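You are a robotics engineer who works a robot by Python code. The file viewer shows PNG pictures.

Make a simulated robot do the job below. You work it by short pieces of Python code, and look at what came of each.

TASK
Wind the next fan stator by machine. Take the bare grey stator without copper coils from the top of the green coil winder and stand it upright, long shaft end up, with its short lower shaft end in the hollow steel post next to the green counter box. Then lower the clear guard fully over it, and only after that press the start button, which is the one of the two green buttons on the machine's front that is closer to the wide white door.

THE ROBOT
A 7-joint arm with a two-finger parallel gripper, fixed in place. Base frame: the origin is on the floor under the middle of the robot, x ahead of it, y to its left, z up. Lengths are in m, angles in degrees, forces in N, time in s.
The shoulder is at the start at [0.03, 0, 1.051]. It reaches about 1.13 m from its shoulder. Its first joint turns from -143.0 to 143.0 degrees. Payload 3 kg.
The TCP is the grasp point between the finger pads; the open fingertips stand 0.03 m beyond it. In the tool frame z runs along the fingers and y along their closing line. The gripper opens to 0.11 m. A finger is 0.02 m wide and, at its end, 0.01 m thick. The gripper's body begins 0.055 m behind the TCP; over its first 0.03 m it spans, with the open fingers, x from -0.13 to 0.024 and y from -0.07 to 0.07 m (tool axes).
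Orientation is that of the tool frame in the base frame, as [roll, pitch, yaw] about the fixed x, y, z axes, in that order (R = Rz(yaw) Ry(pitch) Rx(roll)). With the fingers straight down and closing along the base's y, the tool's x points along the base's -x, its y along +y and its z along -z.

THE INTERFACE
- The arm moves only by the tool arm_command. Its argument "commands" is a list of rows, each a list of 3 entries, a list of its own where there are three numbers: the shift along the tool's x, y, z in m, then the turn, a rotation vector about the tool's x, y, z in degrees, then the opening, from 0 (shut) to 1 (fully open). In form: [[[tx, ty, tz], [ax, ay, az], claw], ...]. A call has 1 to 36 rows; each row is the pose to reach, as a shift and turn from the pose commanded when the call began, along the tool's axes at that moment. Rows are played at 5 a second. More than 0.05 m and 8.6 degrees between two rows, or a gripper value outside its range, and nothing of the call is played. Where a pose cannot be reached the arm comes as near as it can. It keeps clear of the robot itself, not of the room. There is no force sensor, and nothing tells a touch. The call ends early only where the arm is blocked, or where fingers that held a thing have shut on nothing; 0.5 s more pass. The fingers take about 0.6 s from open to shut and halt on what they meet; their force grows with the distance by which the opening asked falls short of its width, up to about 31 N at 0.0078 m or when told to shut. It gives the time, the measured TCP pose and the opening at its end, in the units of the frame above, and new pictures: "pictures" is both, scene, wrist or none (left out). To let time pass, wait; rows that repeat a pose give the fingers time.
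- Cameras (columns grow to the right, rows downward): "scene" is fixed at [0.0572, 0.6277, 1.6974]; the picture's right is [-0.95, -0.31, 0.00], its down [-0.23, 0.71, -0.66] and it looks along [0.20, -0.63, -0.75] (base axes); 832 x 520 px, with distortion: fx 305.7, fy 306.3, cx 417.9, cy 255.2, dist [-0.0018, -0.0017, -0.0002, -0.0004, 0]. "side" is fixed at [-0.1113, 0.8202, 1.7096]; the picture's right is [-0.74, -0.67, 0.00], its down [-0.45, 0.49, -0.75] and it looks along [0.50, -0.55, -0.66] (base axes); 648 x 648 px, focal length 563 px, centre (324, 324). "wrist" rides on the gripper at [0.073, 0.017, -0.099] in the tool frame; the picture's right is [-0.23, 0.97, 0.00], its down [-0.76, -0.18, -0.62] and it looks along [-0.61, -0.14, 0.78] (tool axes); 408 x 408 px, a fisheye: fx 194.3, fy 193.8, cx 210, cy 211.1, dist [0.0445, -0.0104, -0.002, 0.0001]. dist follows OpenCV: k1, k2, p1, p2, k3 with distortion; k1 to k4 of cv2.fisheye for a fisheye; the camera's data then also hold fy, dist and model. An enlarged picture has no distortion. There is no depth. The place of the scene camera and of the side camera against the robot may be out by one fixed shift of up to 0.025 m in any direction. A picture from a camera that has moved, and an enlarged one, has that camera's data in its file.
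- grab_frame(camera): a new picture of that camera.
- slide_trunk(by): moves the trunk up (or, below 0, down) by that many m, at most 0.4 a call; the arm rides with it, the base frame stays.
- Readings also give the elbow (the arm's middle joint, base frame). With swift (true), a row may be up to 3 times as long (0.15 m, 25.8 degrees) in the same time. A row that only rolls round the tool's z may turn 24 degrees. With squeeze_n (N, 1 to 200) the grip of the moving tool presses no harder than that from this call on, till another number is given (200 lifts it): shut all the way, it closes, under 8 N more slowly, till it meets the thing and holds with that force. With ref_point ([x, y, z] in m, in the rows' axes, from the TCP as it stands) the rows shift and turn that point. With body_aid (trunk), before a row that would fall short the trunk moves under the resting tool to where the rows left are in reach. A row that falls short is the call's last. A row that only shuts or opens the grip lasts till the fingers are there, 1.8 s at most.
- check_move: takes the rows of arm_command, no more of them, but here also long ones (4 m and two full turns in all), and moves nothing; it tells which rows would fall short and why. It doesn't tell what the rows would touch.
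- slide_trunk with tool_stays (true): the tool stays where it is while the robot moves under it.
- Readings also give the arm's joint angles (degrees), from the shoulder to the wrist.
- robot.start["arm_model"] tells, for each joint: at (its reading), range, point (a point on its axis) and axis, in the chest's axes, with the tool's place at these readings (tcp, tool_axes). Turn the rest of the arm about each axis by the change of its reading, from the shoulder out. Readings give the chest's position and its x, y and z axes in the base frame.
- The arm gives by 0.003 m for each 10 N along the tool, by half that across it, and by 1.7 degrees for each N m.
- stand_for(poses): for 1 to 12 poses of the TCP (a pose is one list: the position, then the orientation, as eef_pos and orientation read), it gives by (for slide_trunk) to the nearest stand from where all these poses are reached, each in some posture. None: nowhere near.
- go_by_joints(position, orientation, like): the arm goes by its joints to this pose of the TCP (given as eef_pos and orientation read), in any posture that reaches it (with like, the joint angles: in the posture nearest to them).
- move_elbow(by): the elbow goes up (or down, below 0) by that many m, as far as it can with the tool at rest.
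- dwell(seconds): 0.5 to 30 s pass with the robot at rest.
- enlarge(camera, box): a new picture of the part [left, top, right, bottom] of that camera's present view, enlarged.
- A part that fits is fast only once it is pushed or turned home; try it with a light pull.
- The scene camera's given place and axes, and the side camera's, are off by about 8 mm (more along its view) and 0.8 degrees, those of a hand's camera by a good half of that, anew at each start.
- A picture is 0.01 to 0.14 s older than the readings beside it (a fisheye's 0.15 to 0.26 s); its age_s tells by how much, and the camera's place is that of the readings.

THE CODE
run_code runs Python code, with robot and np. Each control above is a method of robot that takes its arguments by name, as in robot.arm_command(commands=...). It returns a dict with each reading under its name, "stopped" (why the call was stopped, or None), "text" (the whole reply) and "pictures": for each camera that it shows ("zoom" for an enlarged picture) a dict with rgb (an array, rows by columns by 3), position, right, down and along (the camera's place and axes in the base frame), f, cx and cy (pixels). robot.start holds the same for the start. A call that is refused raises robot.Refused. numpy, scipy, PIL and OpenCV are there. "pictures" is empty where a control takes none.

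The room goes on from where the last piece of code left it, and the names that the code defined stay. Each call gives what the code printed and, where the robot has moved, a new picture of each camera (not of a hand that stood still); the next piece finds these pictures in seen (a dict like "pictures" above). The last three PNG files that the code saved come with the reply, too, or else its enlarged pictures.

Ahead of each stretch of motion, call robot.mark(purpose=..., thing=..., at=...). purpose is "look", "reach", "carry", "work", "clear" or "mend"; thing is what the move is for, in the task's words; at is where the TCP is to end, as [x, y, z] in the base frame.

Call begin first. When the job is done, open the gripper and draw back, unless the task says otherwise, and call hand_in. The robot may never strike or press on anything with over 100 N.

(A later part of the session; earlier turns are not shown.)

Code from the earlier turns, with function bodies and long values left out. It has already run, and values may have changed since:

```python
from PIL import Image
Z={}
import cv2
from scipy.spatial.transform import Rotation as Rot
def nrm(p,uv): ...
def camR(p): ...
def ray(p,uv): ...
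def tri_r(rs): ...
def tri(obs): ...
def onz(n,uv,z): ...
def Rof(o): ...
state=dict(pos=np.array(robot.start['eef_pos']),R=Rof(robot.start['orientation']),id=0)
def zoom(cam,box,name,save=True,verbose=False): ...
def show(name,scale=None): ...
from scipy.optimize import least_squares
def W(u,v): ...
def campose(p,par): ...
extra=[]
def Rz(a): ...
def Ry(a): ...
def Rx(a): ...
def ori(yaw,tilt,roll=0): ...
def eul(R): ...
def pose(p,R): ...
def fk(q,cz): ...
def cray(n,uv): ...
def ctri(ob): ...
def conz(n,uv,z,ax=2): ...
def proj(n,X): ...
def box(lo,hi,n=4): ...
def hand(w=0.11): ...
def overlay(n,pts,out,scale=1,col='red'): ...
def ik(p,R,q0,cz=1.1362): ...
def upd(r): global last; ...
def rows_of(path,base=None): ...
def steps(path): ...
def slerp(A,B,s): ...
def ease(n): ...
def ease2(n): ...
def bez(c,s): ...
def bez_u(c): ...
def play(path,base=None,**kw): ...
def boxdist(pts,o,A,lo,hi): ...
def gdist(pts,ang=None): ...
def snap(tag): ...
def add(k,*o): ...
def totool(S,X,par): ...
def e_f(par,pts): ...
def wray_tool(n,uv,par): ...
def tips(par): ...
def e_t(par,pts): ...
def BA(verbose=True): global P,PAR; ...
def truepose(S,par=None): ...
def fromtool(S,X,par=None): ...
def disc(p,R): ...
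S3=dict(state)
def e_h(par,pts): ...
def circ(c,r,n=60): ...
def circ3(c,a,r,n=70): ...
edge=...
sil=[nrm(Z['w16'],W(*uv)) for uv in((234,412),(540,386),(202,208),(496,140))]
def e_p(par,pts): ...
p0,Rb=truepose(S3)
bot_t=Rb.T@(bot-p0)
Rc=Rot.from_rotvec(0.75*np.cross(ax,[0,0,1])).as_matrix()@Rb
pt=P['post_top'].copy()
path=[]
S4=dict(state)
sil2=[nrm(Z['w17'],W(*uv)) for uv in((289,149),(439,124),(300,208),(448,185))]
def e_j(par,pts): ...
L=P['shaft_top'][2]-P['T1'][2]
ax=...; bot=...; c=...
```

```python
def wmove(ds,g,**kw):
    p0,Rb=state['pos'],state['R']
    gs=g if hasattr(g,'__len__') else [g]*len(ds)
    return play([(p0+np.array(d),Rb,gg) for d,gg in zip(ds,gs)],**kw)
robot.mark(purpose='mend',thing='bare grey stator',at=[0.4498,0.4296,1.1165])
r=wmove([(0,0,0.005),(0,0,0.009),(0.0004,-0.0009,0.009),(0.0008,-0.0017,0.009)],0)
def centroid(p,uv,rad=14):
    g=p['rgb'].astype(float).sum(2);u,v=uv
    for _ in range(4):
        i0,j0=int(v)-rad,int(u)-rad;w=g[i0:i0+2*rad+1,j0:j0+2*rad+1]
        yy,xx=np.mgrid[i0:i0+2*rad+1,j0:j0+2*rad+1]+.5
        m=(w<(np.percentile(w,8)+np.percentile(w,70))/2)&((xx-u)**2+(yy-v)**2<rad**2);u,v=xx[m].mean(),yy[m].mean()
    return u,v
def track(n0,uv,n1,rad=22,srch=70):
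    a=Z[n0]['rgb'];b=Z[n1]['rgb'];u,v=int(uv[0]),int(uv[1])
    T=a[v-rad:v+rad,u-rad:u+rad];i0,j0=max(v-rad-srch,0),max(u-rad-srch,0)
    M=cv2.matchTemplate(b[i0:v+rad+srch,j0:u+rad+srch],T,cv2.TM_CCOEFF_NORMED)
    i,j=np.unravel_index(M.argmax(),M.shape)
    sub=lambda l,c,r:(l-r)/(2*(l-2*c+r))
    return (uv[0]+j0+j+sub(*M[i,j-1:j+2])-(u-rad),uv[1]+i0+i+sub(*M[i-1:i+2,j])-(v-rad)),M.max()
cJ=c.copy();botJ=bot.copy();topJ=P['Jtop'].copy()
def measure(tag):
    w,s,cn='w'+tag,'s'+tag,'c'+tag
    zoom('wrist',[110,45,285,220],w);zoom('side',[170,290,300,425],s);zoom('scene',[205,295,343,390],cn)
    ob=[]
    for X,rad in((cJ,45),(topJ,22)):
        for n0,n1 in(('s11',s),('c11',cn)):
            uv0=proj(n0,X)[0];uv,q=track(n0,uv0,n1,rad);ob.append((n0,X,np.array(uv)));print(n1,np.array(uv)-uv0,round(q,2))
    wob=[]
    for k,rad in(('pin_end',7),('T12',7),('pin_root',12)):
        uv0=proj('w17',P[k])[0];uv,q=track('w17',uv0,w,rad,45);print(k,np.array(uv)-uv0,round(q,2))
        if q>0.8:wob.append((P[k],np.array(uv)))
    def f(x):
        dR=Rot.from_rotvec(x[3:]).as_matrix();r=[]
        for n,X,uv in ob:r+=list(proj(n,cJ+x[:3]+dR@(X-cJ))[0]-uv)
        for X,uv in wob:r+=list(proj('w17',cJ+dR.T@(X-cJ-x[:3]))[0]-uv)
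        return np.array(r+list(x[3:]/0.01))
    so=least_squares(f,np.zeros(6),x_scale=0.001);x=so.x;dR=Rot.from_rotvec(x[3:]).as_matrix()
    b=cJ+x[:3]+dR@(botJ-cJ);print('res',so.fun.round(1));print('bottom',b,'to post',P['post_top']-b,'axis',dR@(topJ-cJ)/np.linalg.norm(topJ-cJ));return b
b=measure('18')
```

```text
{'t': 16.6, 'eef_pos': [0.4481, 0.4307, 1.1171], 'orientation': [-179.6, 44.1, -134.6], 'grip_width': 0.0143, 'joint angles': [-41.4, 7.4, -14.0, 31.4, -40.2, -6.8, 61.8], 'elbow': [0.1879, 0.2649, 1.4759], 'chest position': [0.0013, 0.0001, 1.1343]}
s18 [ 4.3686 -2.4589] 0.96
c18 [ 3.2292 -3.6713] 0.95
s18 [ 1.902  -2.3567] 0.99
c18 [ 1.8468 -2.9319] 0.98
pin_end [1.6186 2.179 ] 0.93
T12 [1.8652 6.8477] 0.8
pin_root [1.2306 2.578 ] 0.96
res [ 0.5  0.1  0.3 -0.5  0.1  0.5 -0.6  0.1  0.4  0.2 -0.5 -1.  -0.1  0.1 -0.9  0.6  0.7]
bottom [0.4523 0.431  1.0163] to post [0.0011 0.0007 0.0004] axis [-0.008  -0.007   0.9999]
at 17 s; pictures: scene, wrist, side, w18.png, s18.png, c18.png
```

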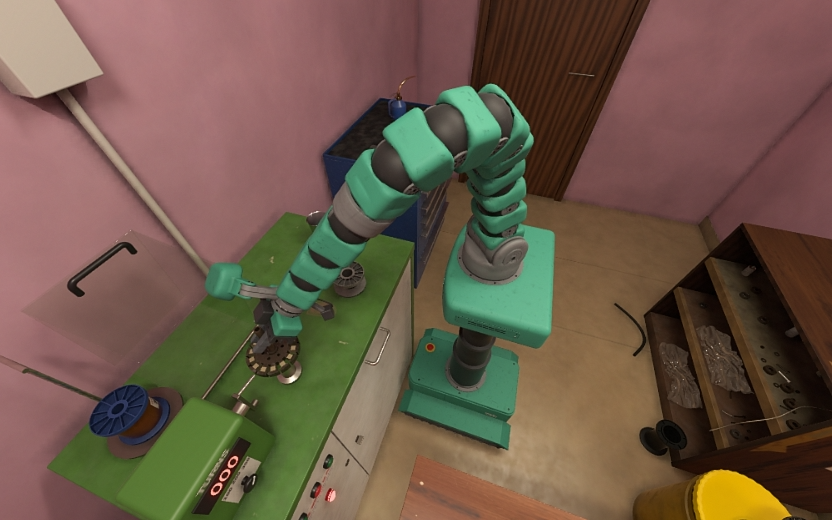

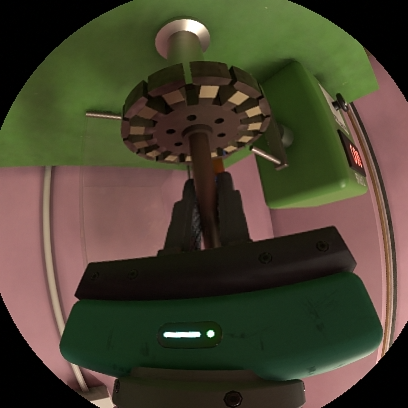

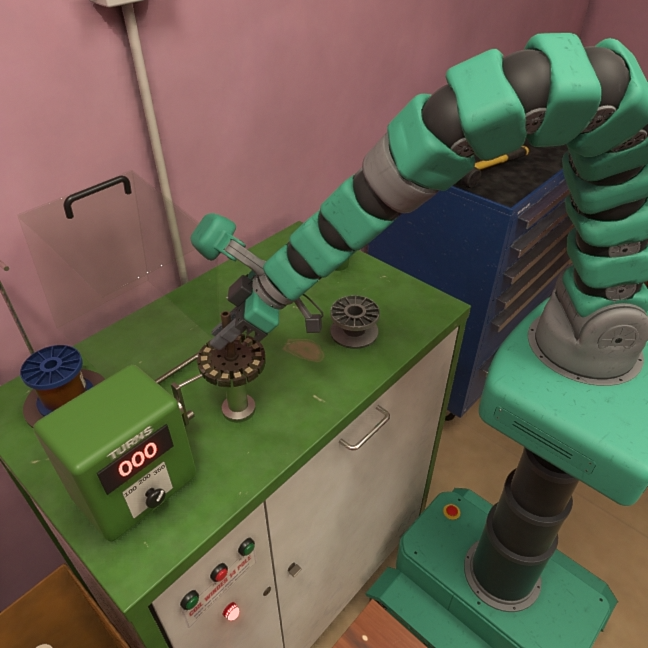

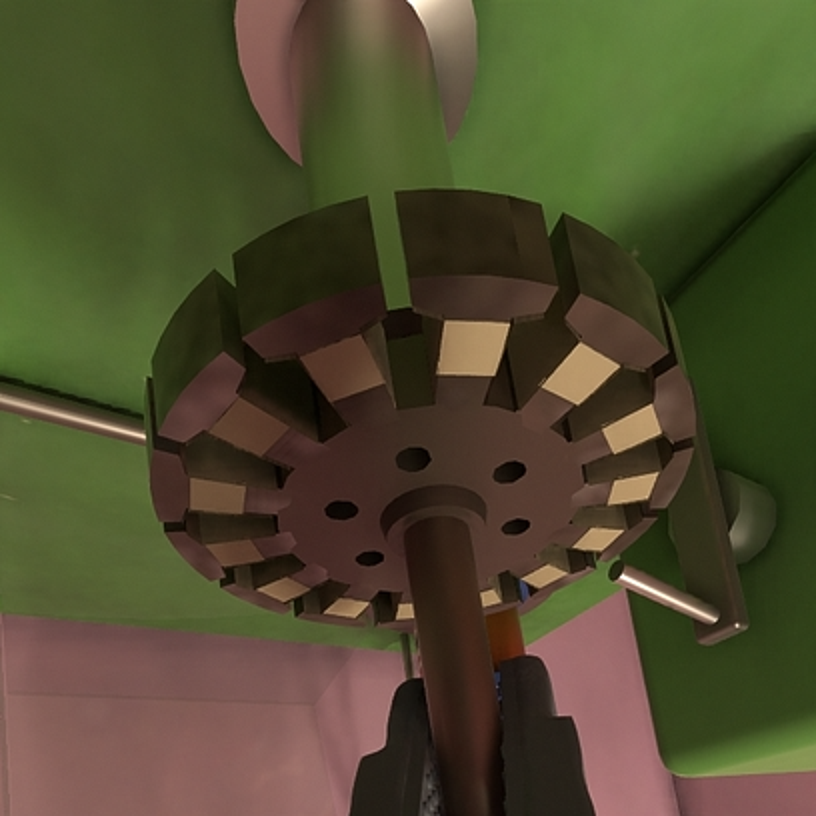

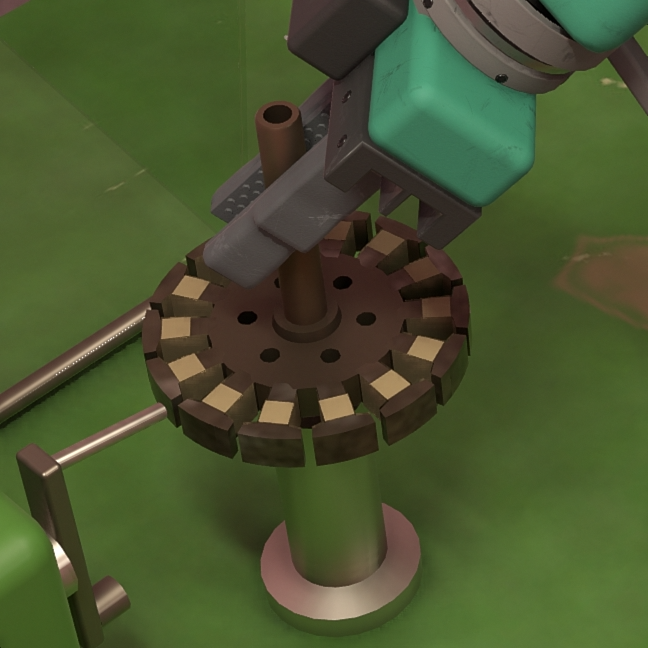

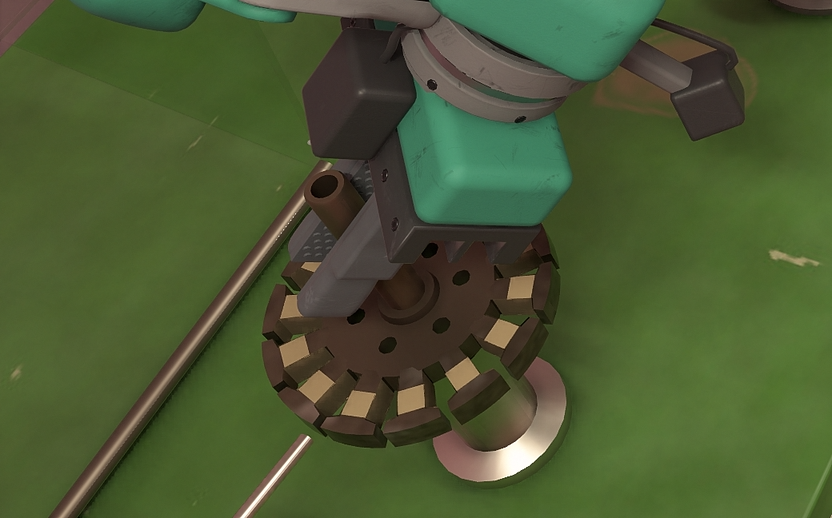

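```python
S5=dict(state)
add('K1',('w18',W(413.5,459)),('s18',(366,319)),('c18',(460.5,278)))
add('K2',('w18',W(509.5,471)),('s18',(330.5,355.5)),('c18',(441,325.5)))
add('K3',('w18',W(341.5,510)),('s18',(342.5,282.7)))
add('K4',('w18',W(514.5,526)),('s18',(269.7,355)),('c18',(387,345)))
add('K5',('s18',(247.5,317.3)),('c18',(355.6,316)))
add('Ktop',('s18',(277.9,113.1)),('c18',(323.9,186.1)))
add('ring1',('c18',(432,84)));add('ring2',('c18',(520,119)),('s18',(501,78.5)))
add('T12',('w18',W(635,252)))
add('pin_end',('w18',W(616.2,571.3)))
add('pin_root',('w18',W(718.5,617.1)))
def mk(K,n,uvs):
    sl=[nrm(Z[n],W(*uv)) for uv in uvs]
    def e(par,pts):
        c=(pts[K+'3']+pts[K+'4'])/2;c0=(pts['st_hole3']+pts['st_hole4'])/2
        out=[(np.linalg.norm(pts[K+'top']-c)-np.linalg.norm(pts['shaft_top']-c0))/0.0002]+list(((pts[K+'1']+pts[K+'5'])/2-c)/0.0002)
        o,R=campose(Z[n],par);pt=pts['post_top']
        for m in sl:
            d=(R@m)[:2];d=d/np.linalg.norm(d);v=(pt-o)[:2];out.append((abs(d[0]*v[1]-d[1]*v[0])-0.018)/0.0003)
        return out
    return e
e_k=mk('K','w18',((301,166),(447,142),(309,207),(454,188)))
extra[:]=[e_f,e_t,e_h,e_p,e_j,e_k]
BA(['post_top','pin_end'])
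def rep(Ks):
    L=P['shaft_top'][2]-P['T1'][2]
    for K in Ks:
        c=(P[K+'3']+P[K+'4']+P[K+'1']+P[K+'5'])/4;ax=P[K+'top']-c;ax/=np.linalg.norm(ax)
        bot=P[K+'top']-L*ax
        print(K,'axis',ax,'centre',c,'bottom',bot,'to post',P['post_top']-bot)
rep('HJK')
for S in(S3,S4,S5): print(truepose(S)[0],eul(truepose(S)[1]))
zoom('wrist',[163,35,231,103],'w19')
im=Z['w19']['rgb'].astype(float);im=np.clip(255*(im/255)**0.5,0,255).astype(np.uint8)
Image.fromarray(im).resize((816,816),Image.BICUBIC).save('w19.png')
```

```text
cost 65.15702726634498
scene [-0.0001 -0.005   0.003 ] [-0.3333  0.2396  0.3542]
side [-0.0009  0.0025 -0.0015] [ 0.0776 -0.2954  0.3366]
w [ 0.0045  0.0009 -0.003 ] [0.0671 0.0586 0.0756]
common [-0.0041 -0.0093  0.0061]
pose 0 [-0.0003  0.0002  0.0006] [ 0.1162  0.1867 -0.0065]
pose 1 [ 0.0012  0.     -0.0009] [0.1623 0.0451 0.0447]
pose 2 [-0.0008  0.0001  0.0026] [-0.1059  0.0373 -0.0821]
pose 4 [ 0.0006  0.0004 -0.0013] [-0.0794  0.163  -0.0744]
pose 5 [-0.0003 -0.0003 -0.0003] [ 0.0168 -0.1909  0.0218]
pose 6 [-0.0004 -0.0004  0.    ] [ 0.0561 -0.176  -0.0417]
post_top [0.4535 0.4317 1.0168]
pin_end [0.4528 0.4928 1.0555]
H axis [-0.014  -0.0165  0.9998] centre [0.4554 0.4252 1.073 ] bottom [0.4559 0.4258 1.036 ] to post [-0.0024  0.0059 -0.0193]
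J axis [-0.0151 -0.0157  0.9998] centre [0.4522 0.4328 1.0535] bottom [0.4527 0.4334 1.0166] to post [ 0.0008 -0.0017  0.0002]
K axis [-0.01   -0.0084  0.9999] centre [0.4518 0.4311 1.0538] bottom [0.4521 0.4314 1.0168] to post [ 0.0014  0.0004 -0.0001]
[0.4519 0.4225 1.134 ] [-179.9838532376529, 45.02859922253779, -135.03378516227272]
[0.4487 0.431  1.1155] [-179.52446122381426, 45.2462754322937, -134.6537388050411]
[0.4477 0.4303 1.1171] [-179.48008346950218, 44.26344894017104, -134.55811950322422]
at 17 s; pictures: w19.png
```

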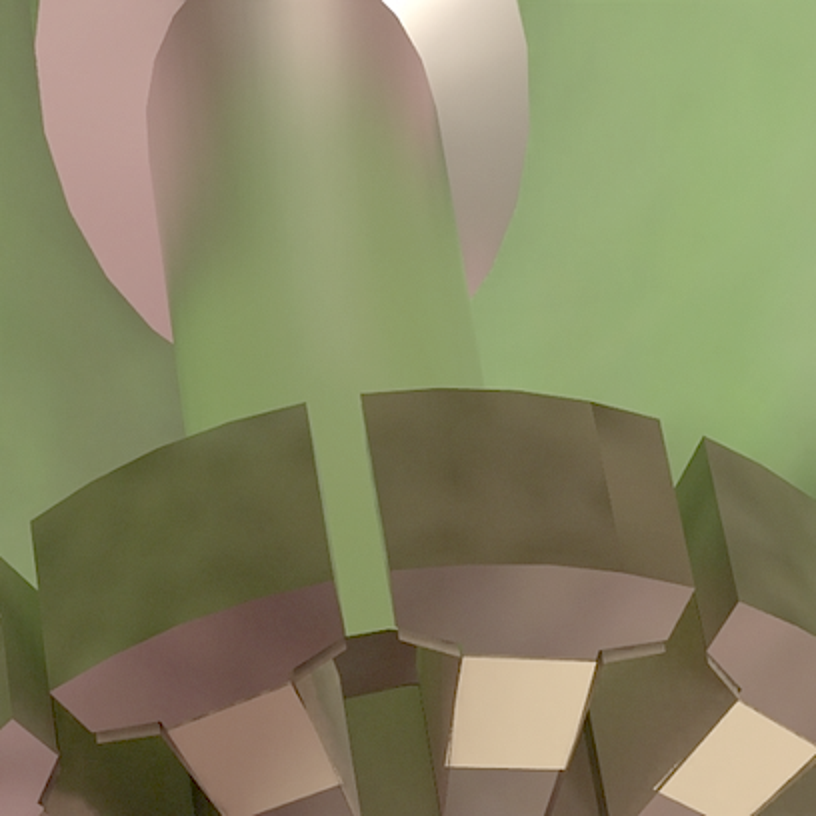

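```python
robot.mark(purpose='carry',thing='bare grey stator',at=[0.4495,0.4307,1.097])
r=wmove([(0.0007,0,0.0012),(0.0015,0,0.0012),(0.0015,0,0.0),(0.0015,0,-0.002),(0.0015,0,-0.004),(0.0015,0,-0.006)],0)
b=measure('20')
```

```text
{'t': 18.1, 'eef_pos': [0.4525, 0.4305, 1.1149], 'orientation': [179.9, 44.3, -134.8], 'grip_width': 0.0143, 'joint angles': [-40.7, 7.6, -13.9, 31.4, -40.3, -6.9, 61.4], 'elbow': [0.1972, 0.2667, 1.47], 'chest position': [0.0009, -0.0004, 1.1345]}
s20 [-1.7526 -6.7188] 0.97
c20 [-3.868  -6.3142] 0.95
s20 [-4.596  -6.5378] 0.98
c20 [-5.9976 -6.2111] 0.71
pin_end [6.0037 0.0607] 0.97
T12 [5.0292 3.0644] 0.91
pin_root [5.8288 0.8871] 0.99
res [ 0.3 -0.   0.5 -0.3  0.   0.2 -0.3  0.5  0.7 -0.1 -0.5 -0.8 -0.1 -0.1 -0.8  0.7  1. ]
bottom [0.4558 0.431  1.0161] to post [-0.0023  0.0008  0.0007] axis [-0.0071 -0.0083  0.9999]
at 18 s; pictures: scene, wrist, side, w20.png, s20.png, c20.png
```

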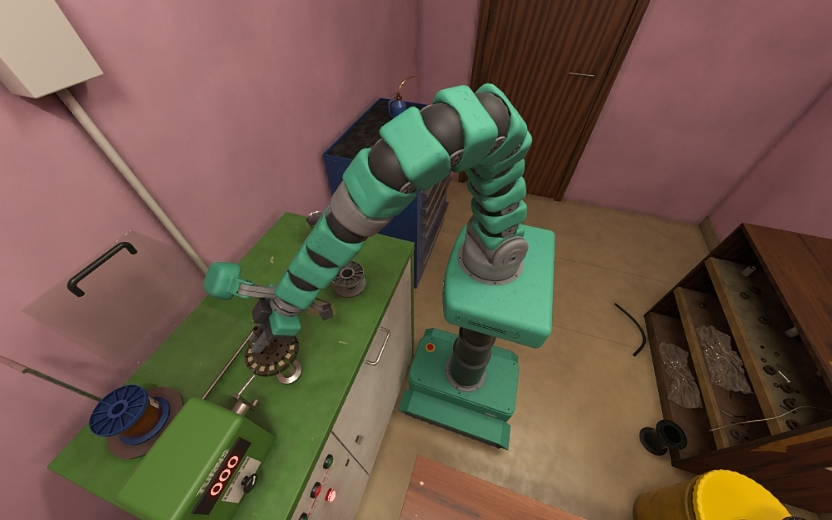

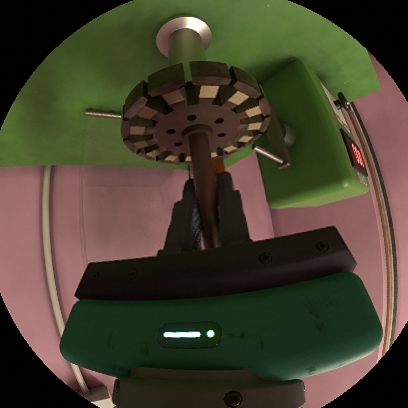

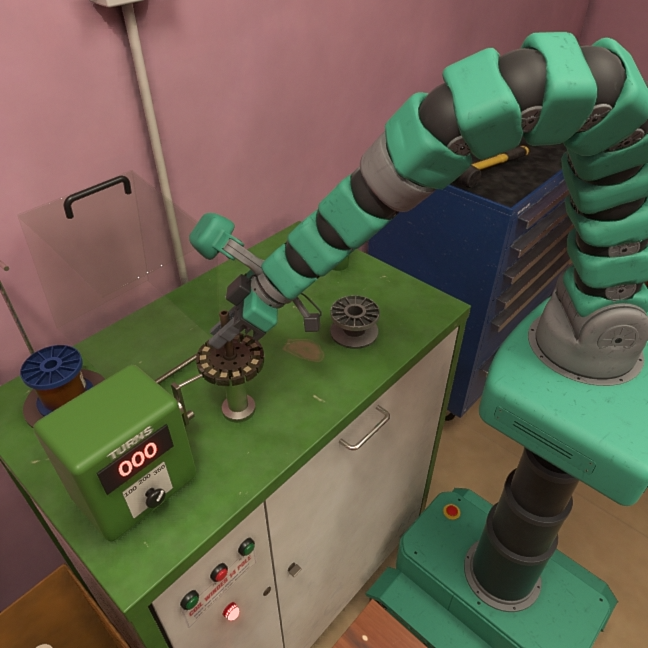

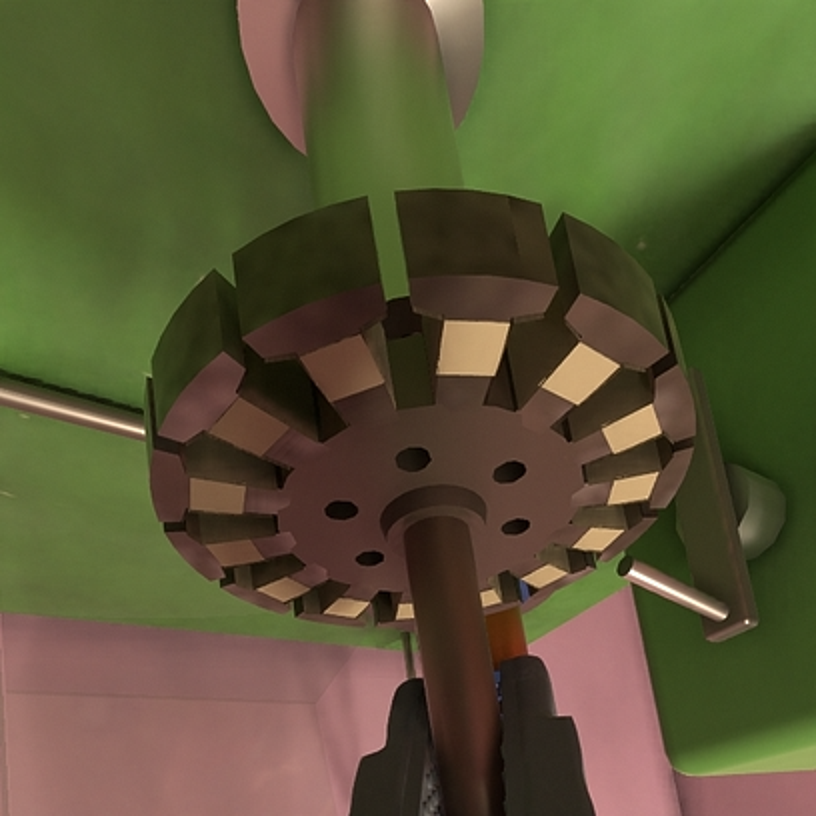

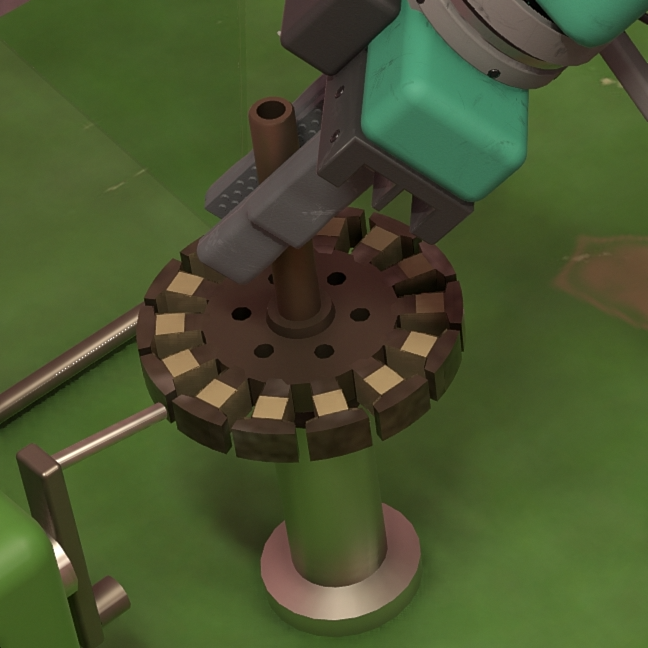

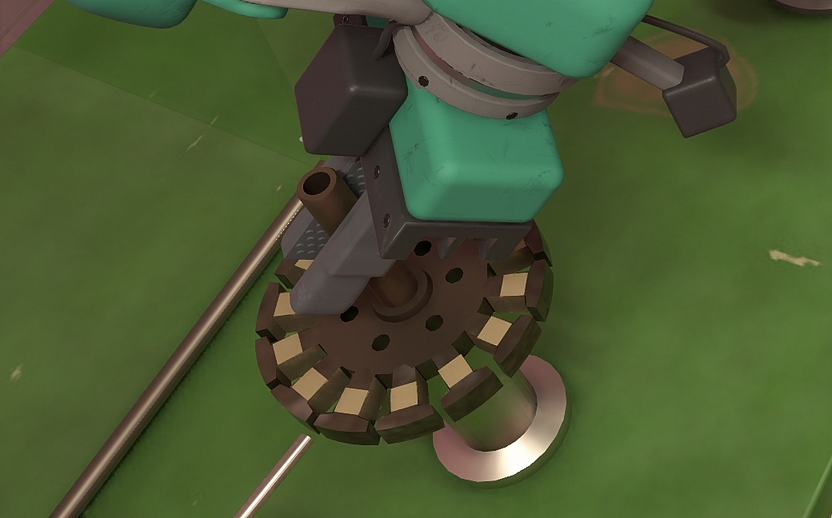

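```python
robot.mark(purpose='mend',thing='bare grey stator',at=[0.450,0.431,1.113])
r=wmove([(0,0,0.0025),(-0.0006,0.0003,0.0032),(-0.0012,0.0005,0.0032),(-0.0018,0.0007,0.0032),(-0.0024,0.0009,0.0032),(-0.003,0.001,0.003),(-0.003,0.001,0.002)],0)
b=measure('21')
```

```text
{'t': 19.8, 'eef_pos': [0.449, 0.4311, 1.1129], 'orientation': [-179.4, 44.2, -134.5], 'grip_width': 0.0143, 'joint angles': [-41.3, 7.6, -14.3, 31.4, -39.5, -6.9, 61.6], 'elbow': [0.1928, 0.2675, 1.4737], 'chest position': [0.0014, 0.0001, 1.1344]}
s21 [1.8136 4.1689] 0.97
c21 [2.7059 1.5853] 0.95
s21 [-0.328   5.4785] 0.97
c21 [0.7994 2.734 ] 0.78
pin_end [1.056  5.9836] 0.98
T12 [1.7514 8.2474] 0.75
pin_root [0.9579 5.9912] 1.0
res [-0.   0.3  0.1 -0.2 -0.1 -0.   0.4  0.3  0.4 -0.3 -0.  -0.4 -0.6  0.6  0.8]
bottom [0.4527 0.4325 1.0138] to post [ 0.0008 -0.0008  0.0029] axis [-0.0087 -0.0098  0.9999]
at 20 s; pictures: scene, wrist, side, w21.png, s21.png, c21.png
```

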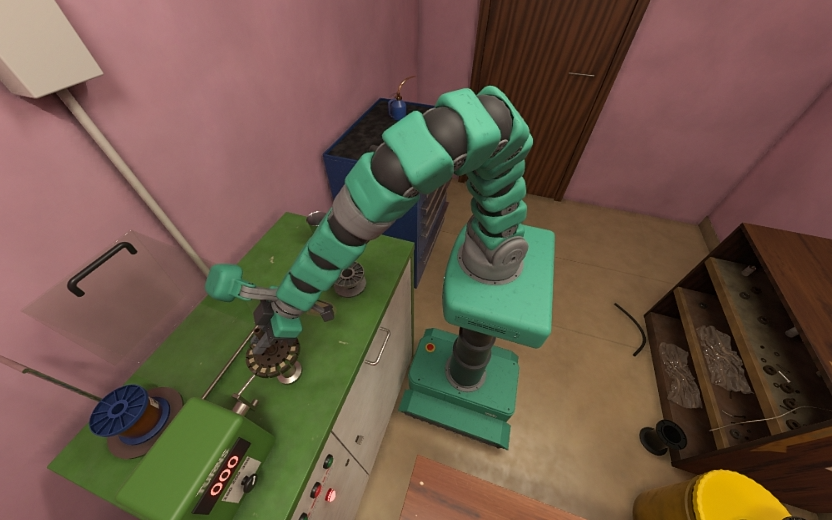

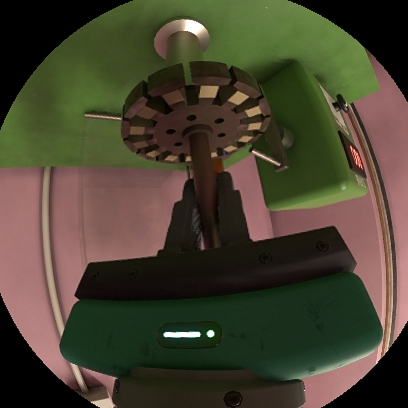

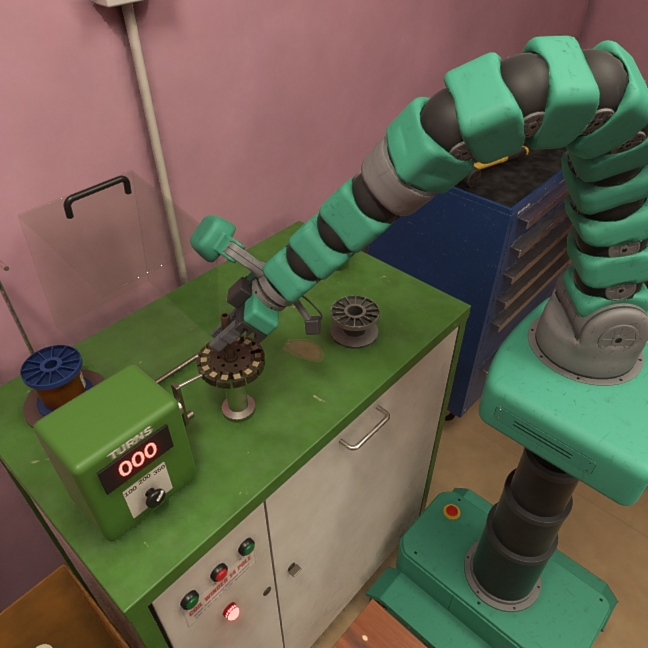

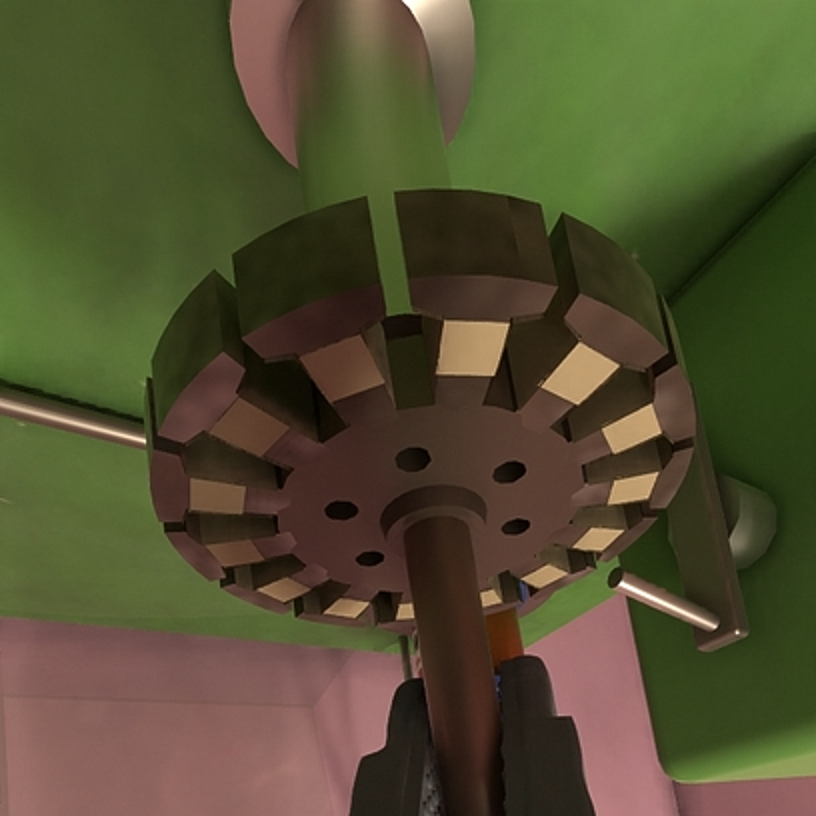

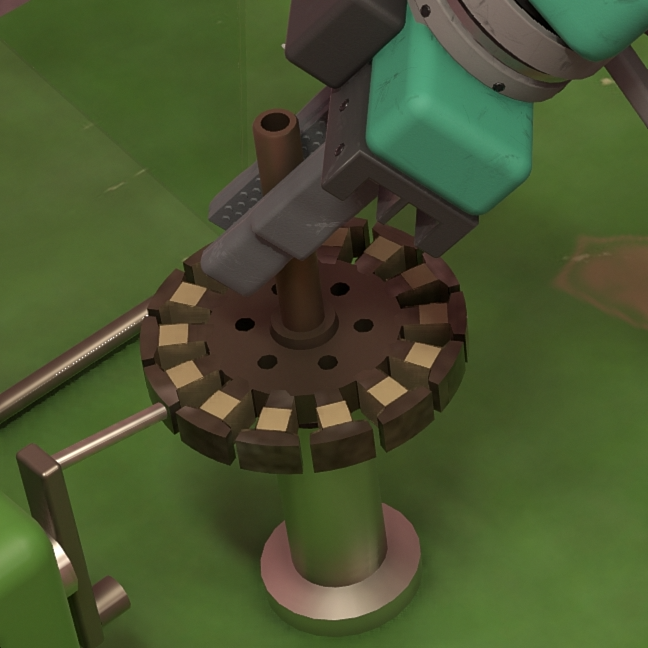

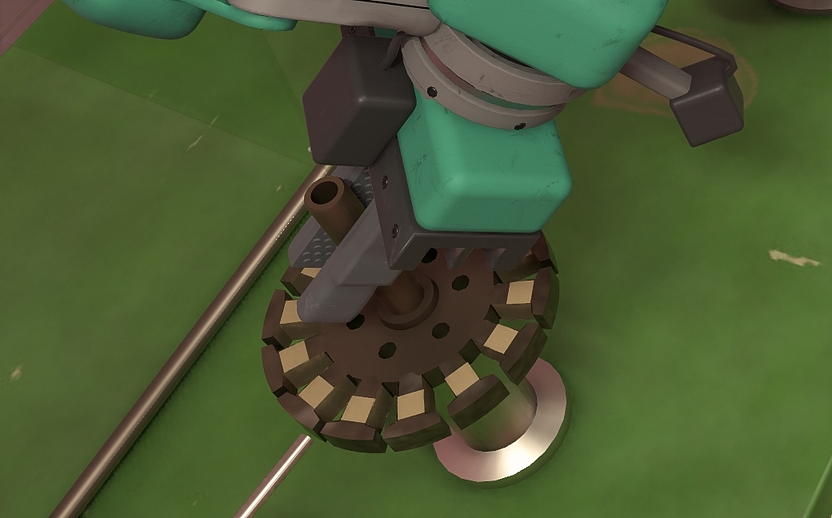

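```python
robot.mark(purpose='carry',thing='bare grey stator',at=[0.450,0.4303,1.092])
r=wmove([(0.0005,-0.0004,-0.002),(0.001,-0.0008,-0.006),(0.001,-0.0008,-0.011),(0.001,-0.0008,-0.016),(0.001,-0.0008,-0.0195),(0.001,-0.0008,-0.0215)],0)
zoom('wrist',[110,45,285,220],'w22');zoom('side',[170,290,300,425],'s22');zoom('scene',[205,295,343,390],'c22')
```

```text
{'t': 21.2, 'eef_pos': [0.4499, 0.4303, 1.0918], 'orientation': [-179.7, 44.2, -134.7], 'grip_width': 0.0143, 'joint angles': [-40.6, 8.3, -16.9, 31.7, -35.4, -8.2, 61.8], 'elbow': [0.1889, 0.2801, 1.4478], 'chest position': [0.001, -0.0002, 1.1344]}
at 21 s; pictures: scene, wrist, side, w22.png, s22.png, c22.png
```

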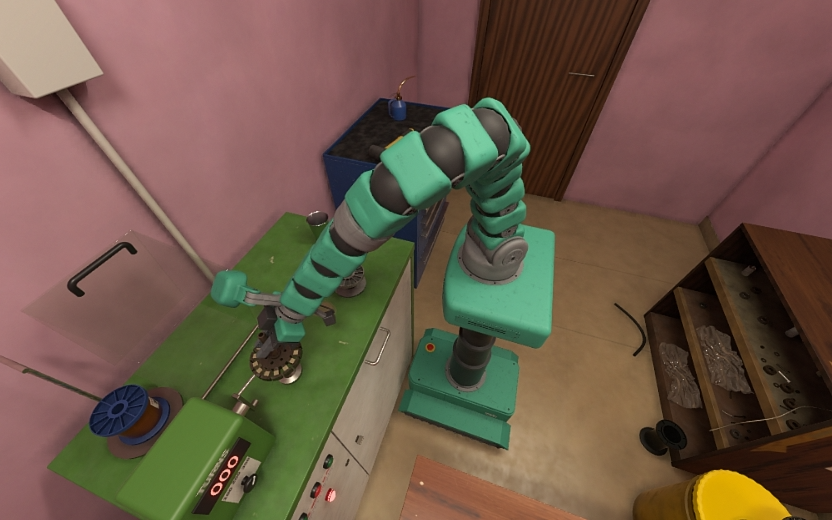

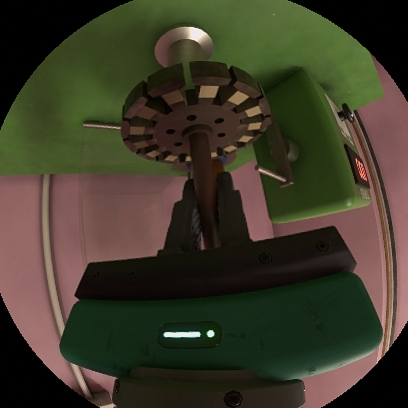

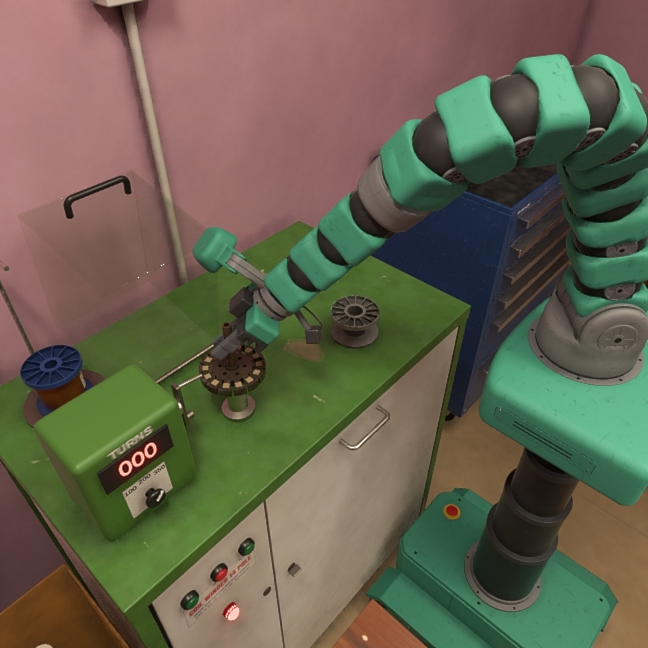

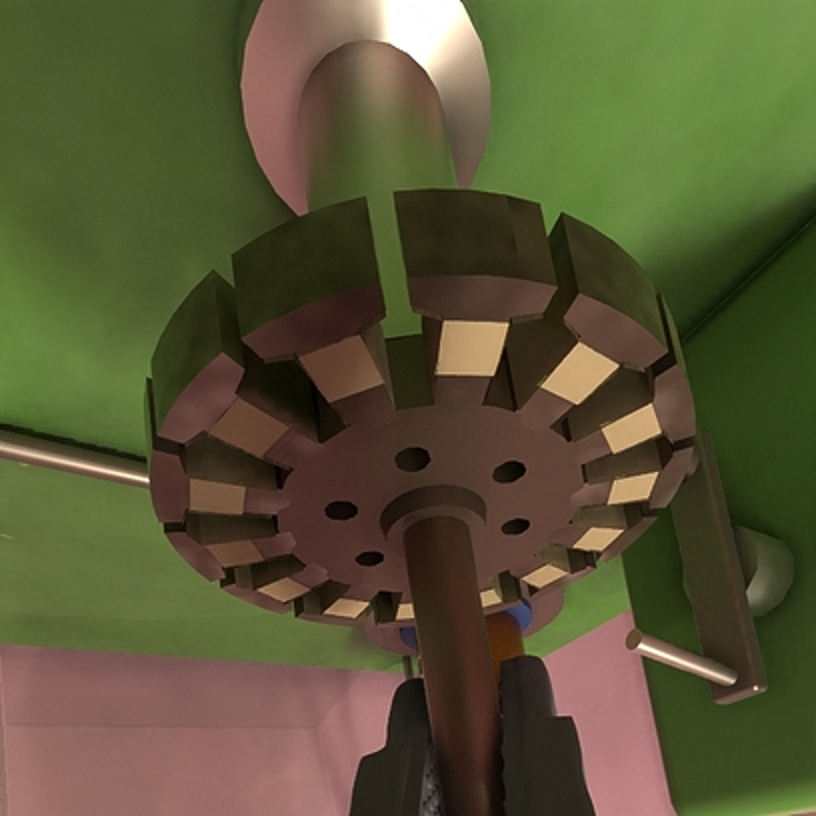

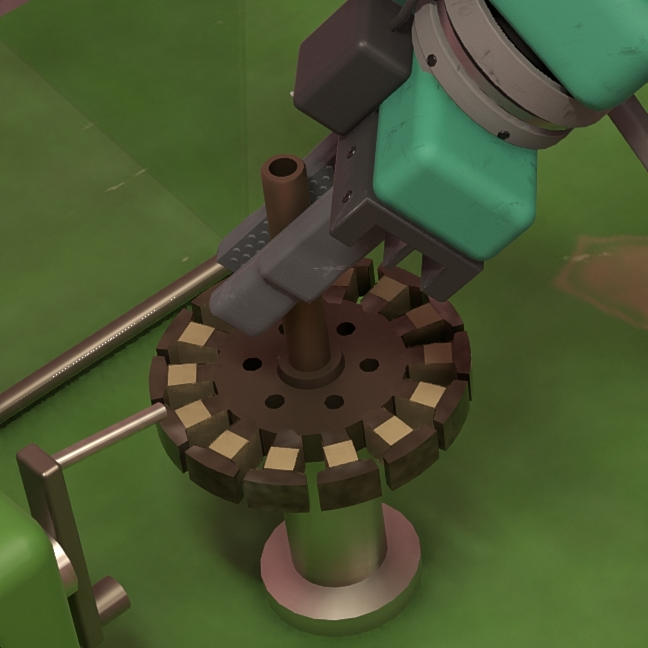

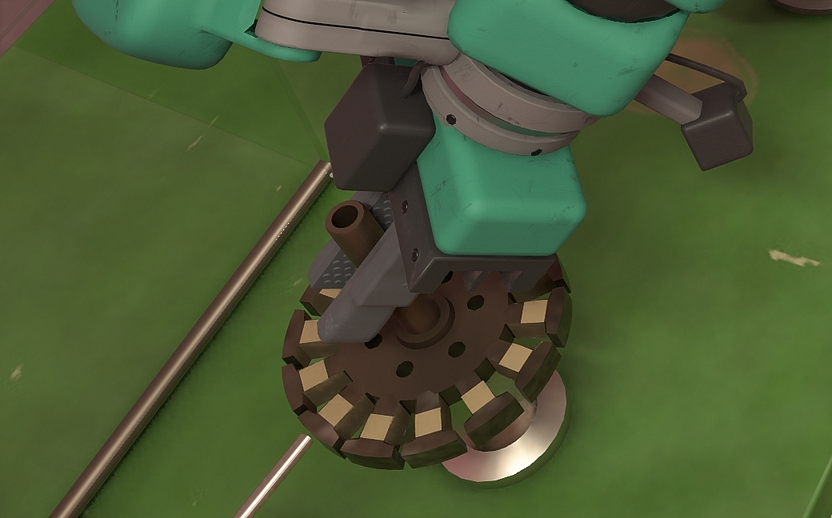

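```python
add('L1',('w22',W(413,459)),('s22',(369,365)),('c22',(476,302.5)))
add('L2',('w22',W(509,471)),('s22',(334,402)),('c22',(456.5,349.5)))
add('L3',('w22',W(341,510)),('s22',(346,328.5)))
add('L4',('w22',W(514,526)),('s22',(274,401.5)),('c22',(404,369)))
add('L5',('s22',(252,364.5)),('c22',(373.5,340.5)))
add('Ltop',('s22',(283.5,167.5)),('c22',(344.5,216.5)))
add('ring1',('c22',(451.5,119)),('s22',(432,60)));add('ring2',('c22',(536.5,152.5)),('s22',(503.5,134.5)))
add('pin_end',('w22',W(634,640)))
add('pin_root',('w22',W(736,681)))
e_l=mk('L','w22',((306,212),(458,187)))
extra[:]=[e_f,e_t,e_h,e_p,e_j,e_k,e_l]
BA(['post_top','hinge_end','hinge_end2','h_foot1','h_foot2','g_c1','g_c2','g_c3','g_c4','g_c5','btn','btn_red','btn3','lab1','T8','bench_c']);rep('L')
zoom('side',[42,148,150,256],'s23');zoom('scene',[45,220,165,305],'c23')
zoom('wrist',[40,100,190,300],'w23')
```

```text
big pin_end w22 [-0.319   1.6053]
cost 78.71542052813402
scene [-0.0001 -0.0049  0.003 ] [-0.3298  0.2163  0.3558]
side [-0.0009  0.0024 -0.0015] [ 0.0799 -0.3183  0.3387]
w [ 0.0047  0.0009 -0.003 ] [0.0665 0.0102 0.1151]
common [-0.0043 -0.0094  0.0059]
pose 0 [-0.0003  0.0002  0.0004] [0.1194 0.208  0.0328]
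pose 1 [ 0.0012  0.0001 -0.0008] [0.1285 0.0318 0.0725]
pose 2 [-0.0008  0.0002  0.0028] [-0.1376  0.0048 -0.0592]
pose 4 [ 0.0006  0.0006 -0.0011] [-0.1186  0.1641 -0.0633]
pose 5 [-0.0002 -0.0002 -0.0003] [ 0.006  -0.1823  0.0698]
pose 6 [-0.0003 -0.0003  0.    ] [ 0.044  -0.1616  0.0042]
pose 9 [ 0.     -0.0006 -0.0001] [ 0.1579  0.0531 -0.2228]
post_top [0.4534 0.4318 1.0171]
hinge_end [0.6151 0.3468 0.9238]
hinge_end2 [0.6116 0.5591 0.9266]
h_foot1 [0.7458 0.3919 1.2338]
h_foot2 [0.7479 0.502  1.2318]
g_c1 [0.7979 0.3474 1.2414]
g_c2 [0.797  0.5639 1.2432]
g_c3 [0.5682 0.3428 1.1925]
g_c4 [0.8574 0.3444 0.9554]
g_c5 [0.8405 0.5638 0.9704]
btn [0.2903 0.565  0.8034]
btn_red [0.2896 0.6242 0.8038]
btn3 [0.2904 0.6837 0.8022]
lab1 [0.3025 0.549  0.7161]
T8 [0.3213 0.544  0.9162]
bench_c [0.0929 0.4788 0.7766]
L axis [-0.0173 -0.0064  0.9998] centre [0.4528 0.4318 1.031 ] bottom [0.4534 0.432  0.9942] to post [-0.0001 -0.0003  0.0229]
at 21 s; pictures: s23.png, c23.png, w23.png
```

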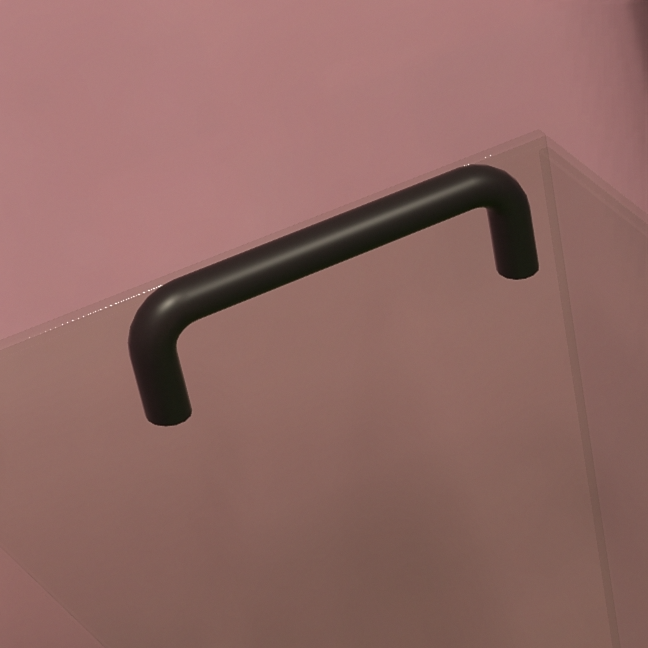

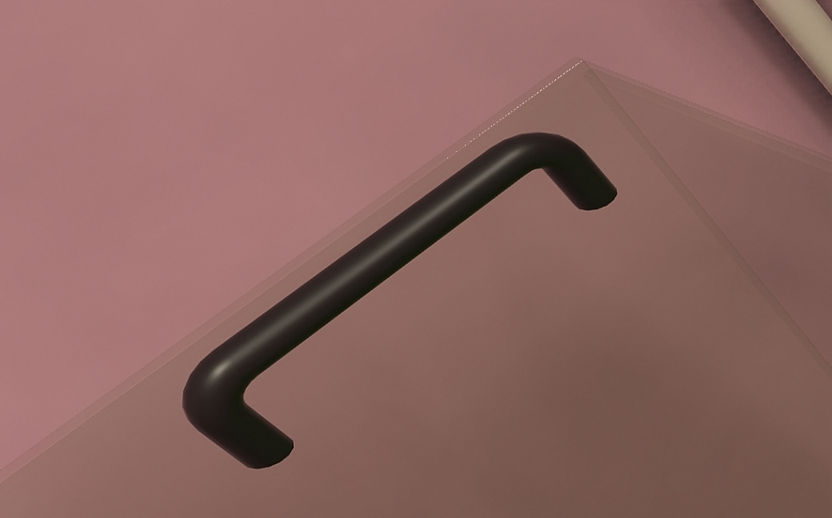

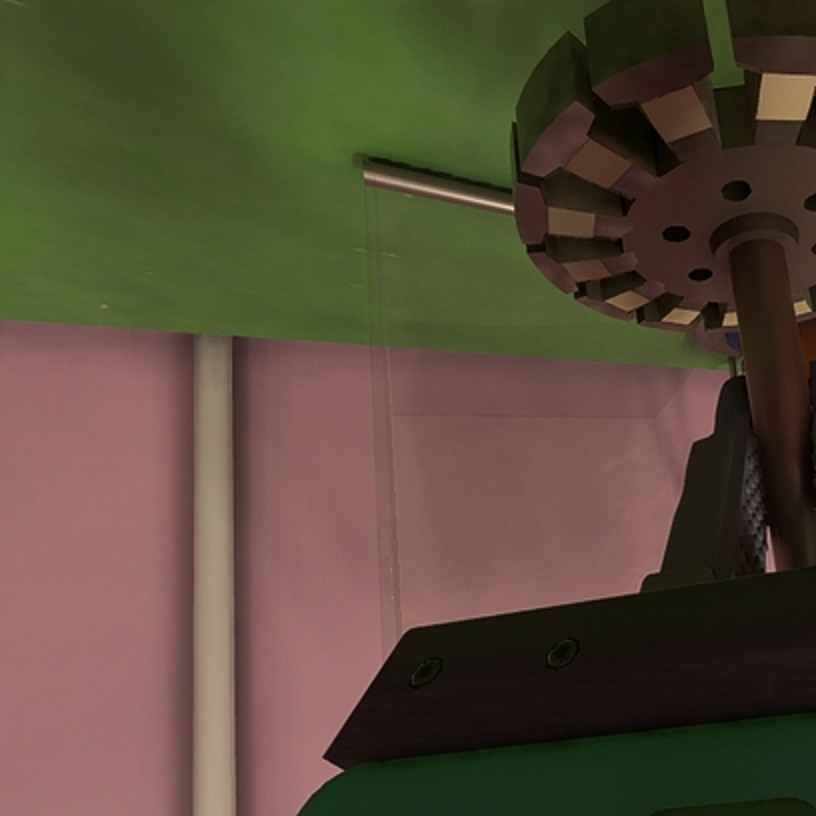

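```python
from scipy import ndimage as ndi
def edgepts(n):
    g=Z[n]['rgb'][...,0].astype(float);m=ndi.gaussian_filter(g,1)<85
    lab,k=ndi.label(m);i=np.argmax(ndi.sum(m,lab,range(1,k+1)))+1;m=ndi.binary_fill_holes(lab==i)
    c=max(cv2.findContours(m.astype(np.uint8),cv2.RETR_EXTERNAL,cv2.CHAIN_APPROX_NONE)[0],key=len)[:,0]+0.5
    return c[::6]
E={n:edgepts(n) for n in('s23','c23')}
f1=ctri([('s23',(517.5,269)),('c23',(597,197))]);f2=ctri([('s23',(168.5,413)),('c23',(268,451))]);print(f1,f2)
print('corner',ctri([('s23',(541,130)),('c23',(579,56))]))
def hcurve(x):
    a,b=x[:3],x[3:6];ang,h,rb=x[6:9];n=np.array([-np.sin(ang),0,np.cos(ang)]);u=(b-a)/np.linalg.norm(b-a)
    t=np.linspace(0,np.pi/2,25)[:,None];s=np.linspace(0,1,80)[:,None]
    return np.vstack([a+n*(h-rb)*s,a+n*(h-rb)+u*rb*(1-np.cos(t))+n*rb*np.sin(t),a+n*h+u*rb+(b-a-2*rb*u)*s,b+n*(h-rb)-u*rb*(1-np.cos(t))+n*rb*np.sin(t),b+n*(h-rb)*s])
RY={n:[cray(n,uv) for uv in E[n] if min(np.linalg.norm(uv-proj(n,f)[0]) for f in(f1[0],f2[0]))>33] for n in E}
def hres(x):
    C=hcurve(x);r=[]
    for n in RY:
        for o,d in RY[n]: r.append((np.linalg.norm(np.cross(C-o,d),axis=1).min()-x[9])/0.0003)
    for n,uv,X in(('s23',(517.5,269),x[:3]),('c23',(597,197),x[:3]),('s23',(168.5,413),x[3:6]),('c23',(268,451),x[3:6])): r+=list(proj(n,X)[0]-uv)
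    return np.array(r)
so=least_squares(hres,np.r_[f1[0],f2[0],0.17,0.035,0.012,0.006],x_scale=0.01,loss='soft_l1');hx=so.x;print(hx,np.degrees(hx[6]),so.cost)
bar=(hx[:3]+hx[3:6])/2+hx[7]*np.array([-np.sin(hx[6]),0,np.cos(hx[6])]);print('bar',bar)
for n,a,b in(('c2',(405,66),(172,380)),('w3',W(127,631),W(625,552)),('s3',(342,61),(36,261))):
    print(n,conz(n,a,0.9235),conz(n,b,0.9235))
print('front edge',conz('s4',(0,412),0.916),conz('s4',(480,0),0.916),conz('c2',(832,248),0.916),conz('c1',(792,170),0.916))
print('wall/back edge',conz('s2',(648,188),0.916),conz('s2',(175,452),0.916))
```

```text
(array([0.7465, 0.3917, 1.2322]), array([0., 0.])) (array([0.7457, 0.5025, 1.233 ]), array([0.0001, 0.0001]))
corner (array([0.8   , 0.3465, 1.2419]), array([0.0001, 0.0001]))
[0.7454 0.3921 1.2332 0.7444 0.5029 1.2337 0.1761 0.0322 0.0123 0.0057] 10.087660176470612 18.473864464900082
bar [0.7392 0.4475 1.2651]
c2 [0.617  0.3473 0.9235] [0.6143 0.5527 0.9235]
w3 [0.6149 0.347  0.9235] [0.6148 0.5598 0.9235]
s3 [0.6147 0.3467 0.9235] [0.6139 0.4967 0.9235]
front edge [0.2981 0.729  0.916 ] [0.2946 0.5064 0.916 ] [0.2991 0.3661 0.916 ] [ 0.3014 -0.1105  0.916 ]
wall/back edge [ 0.8354 -0.0389  0.916 ] [0.8318 0.5473 0.916 ]
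at 21 s; pictures: none, as the robot has not moved
```

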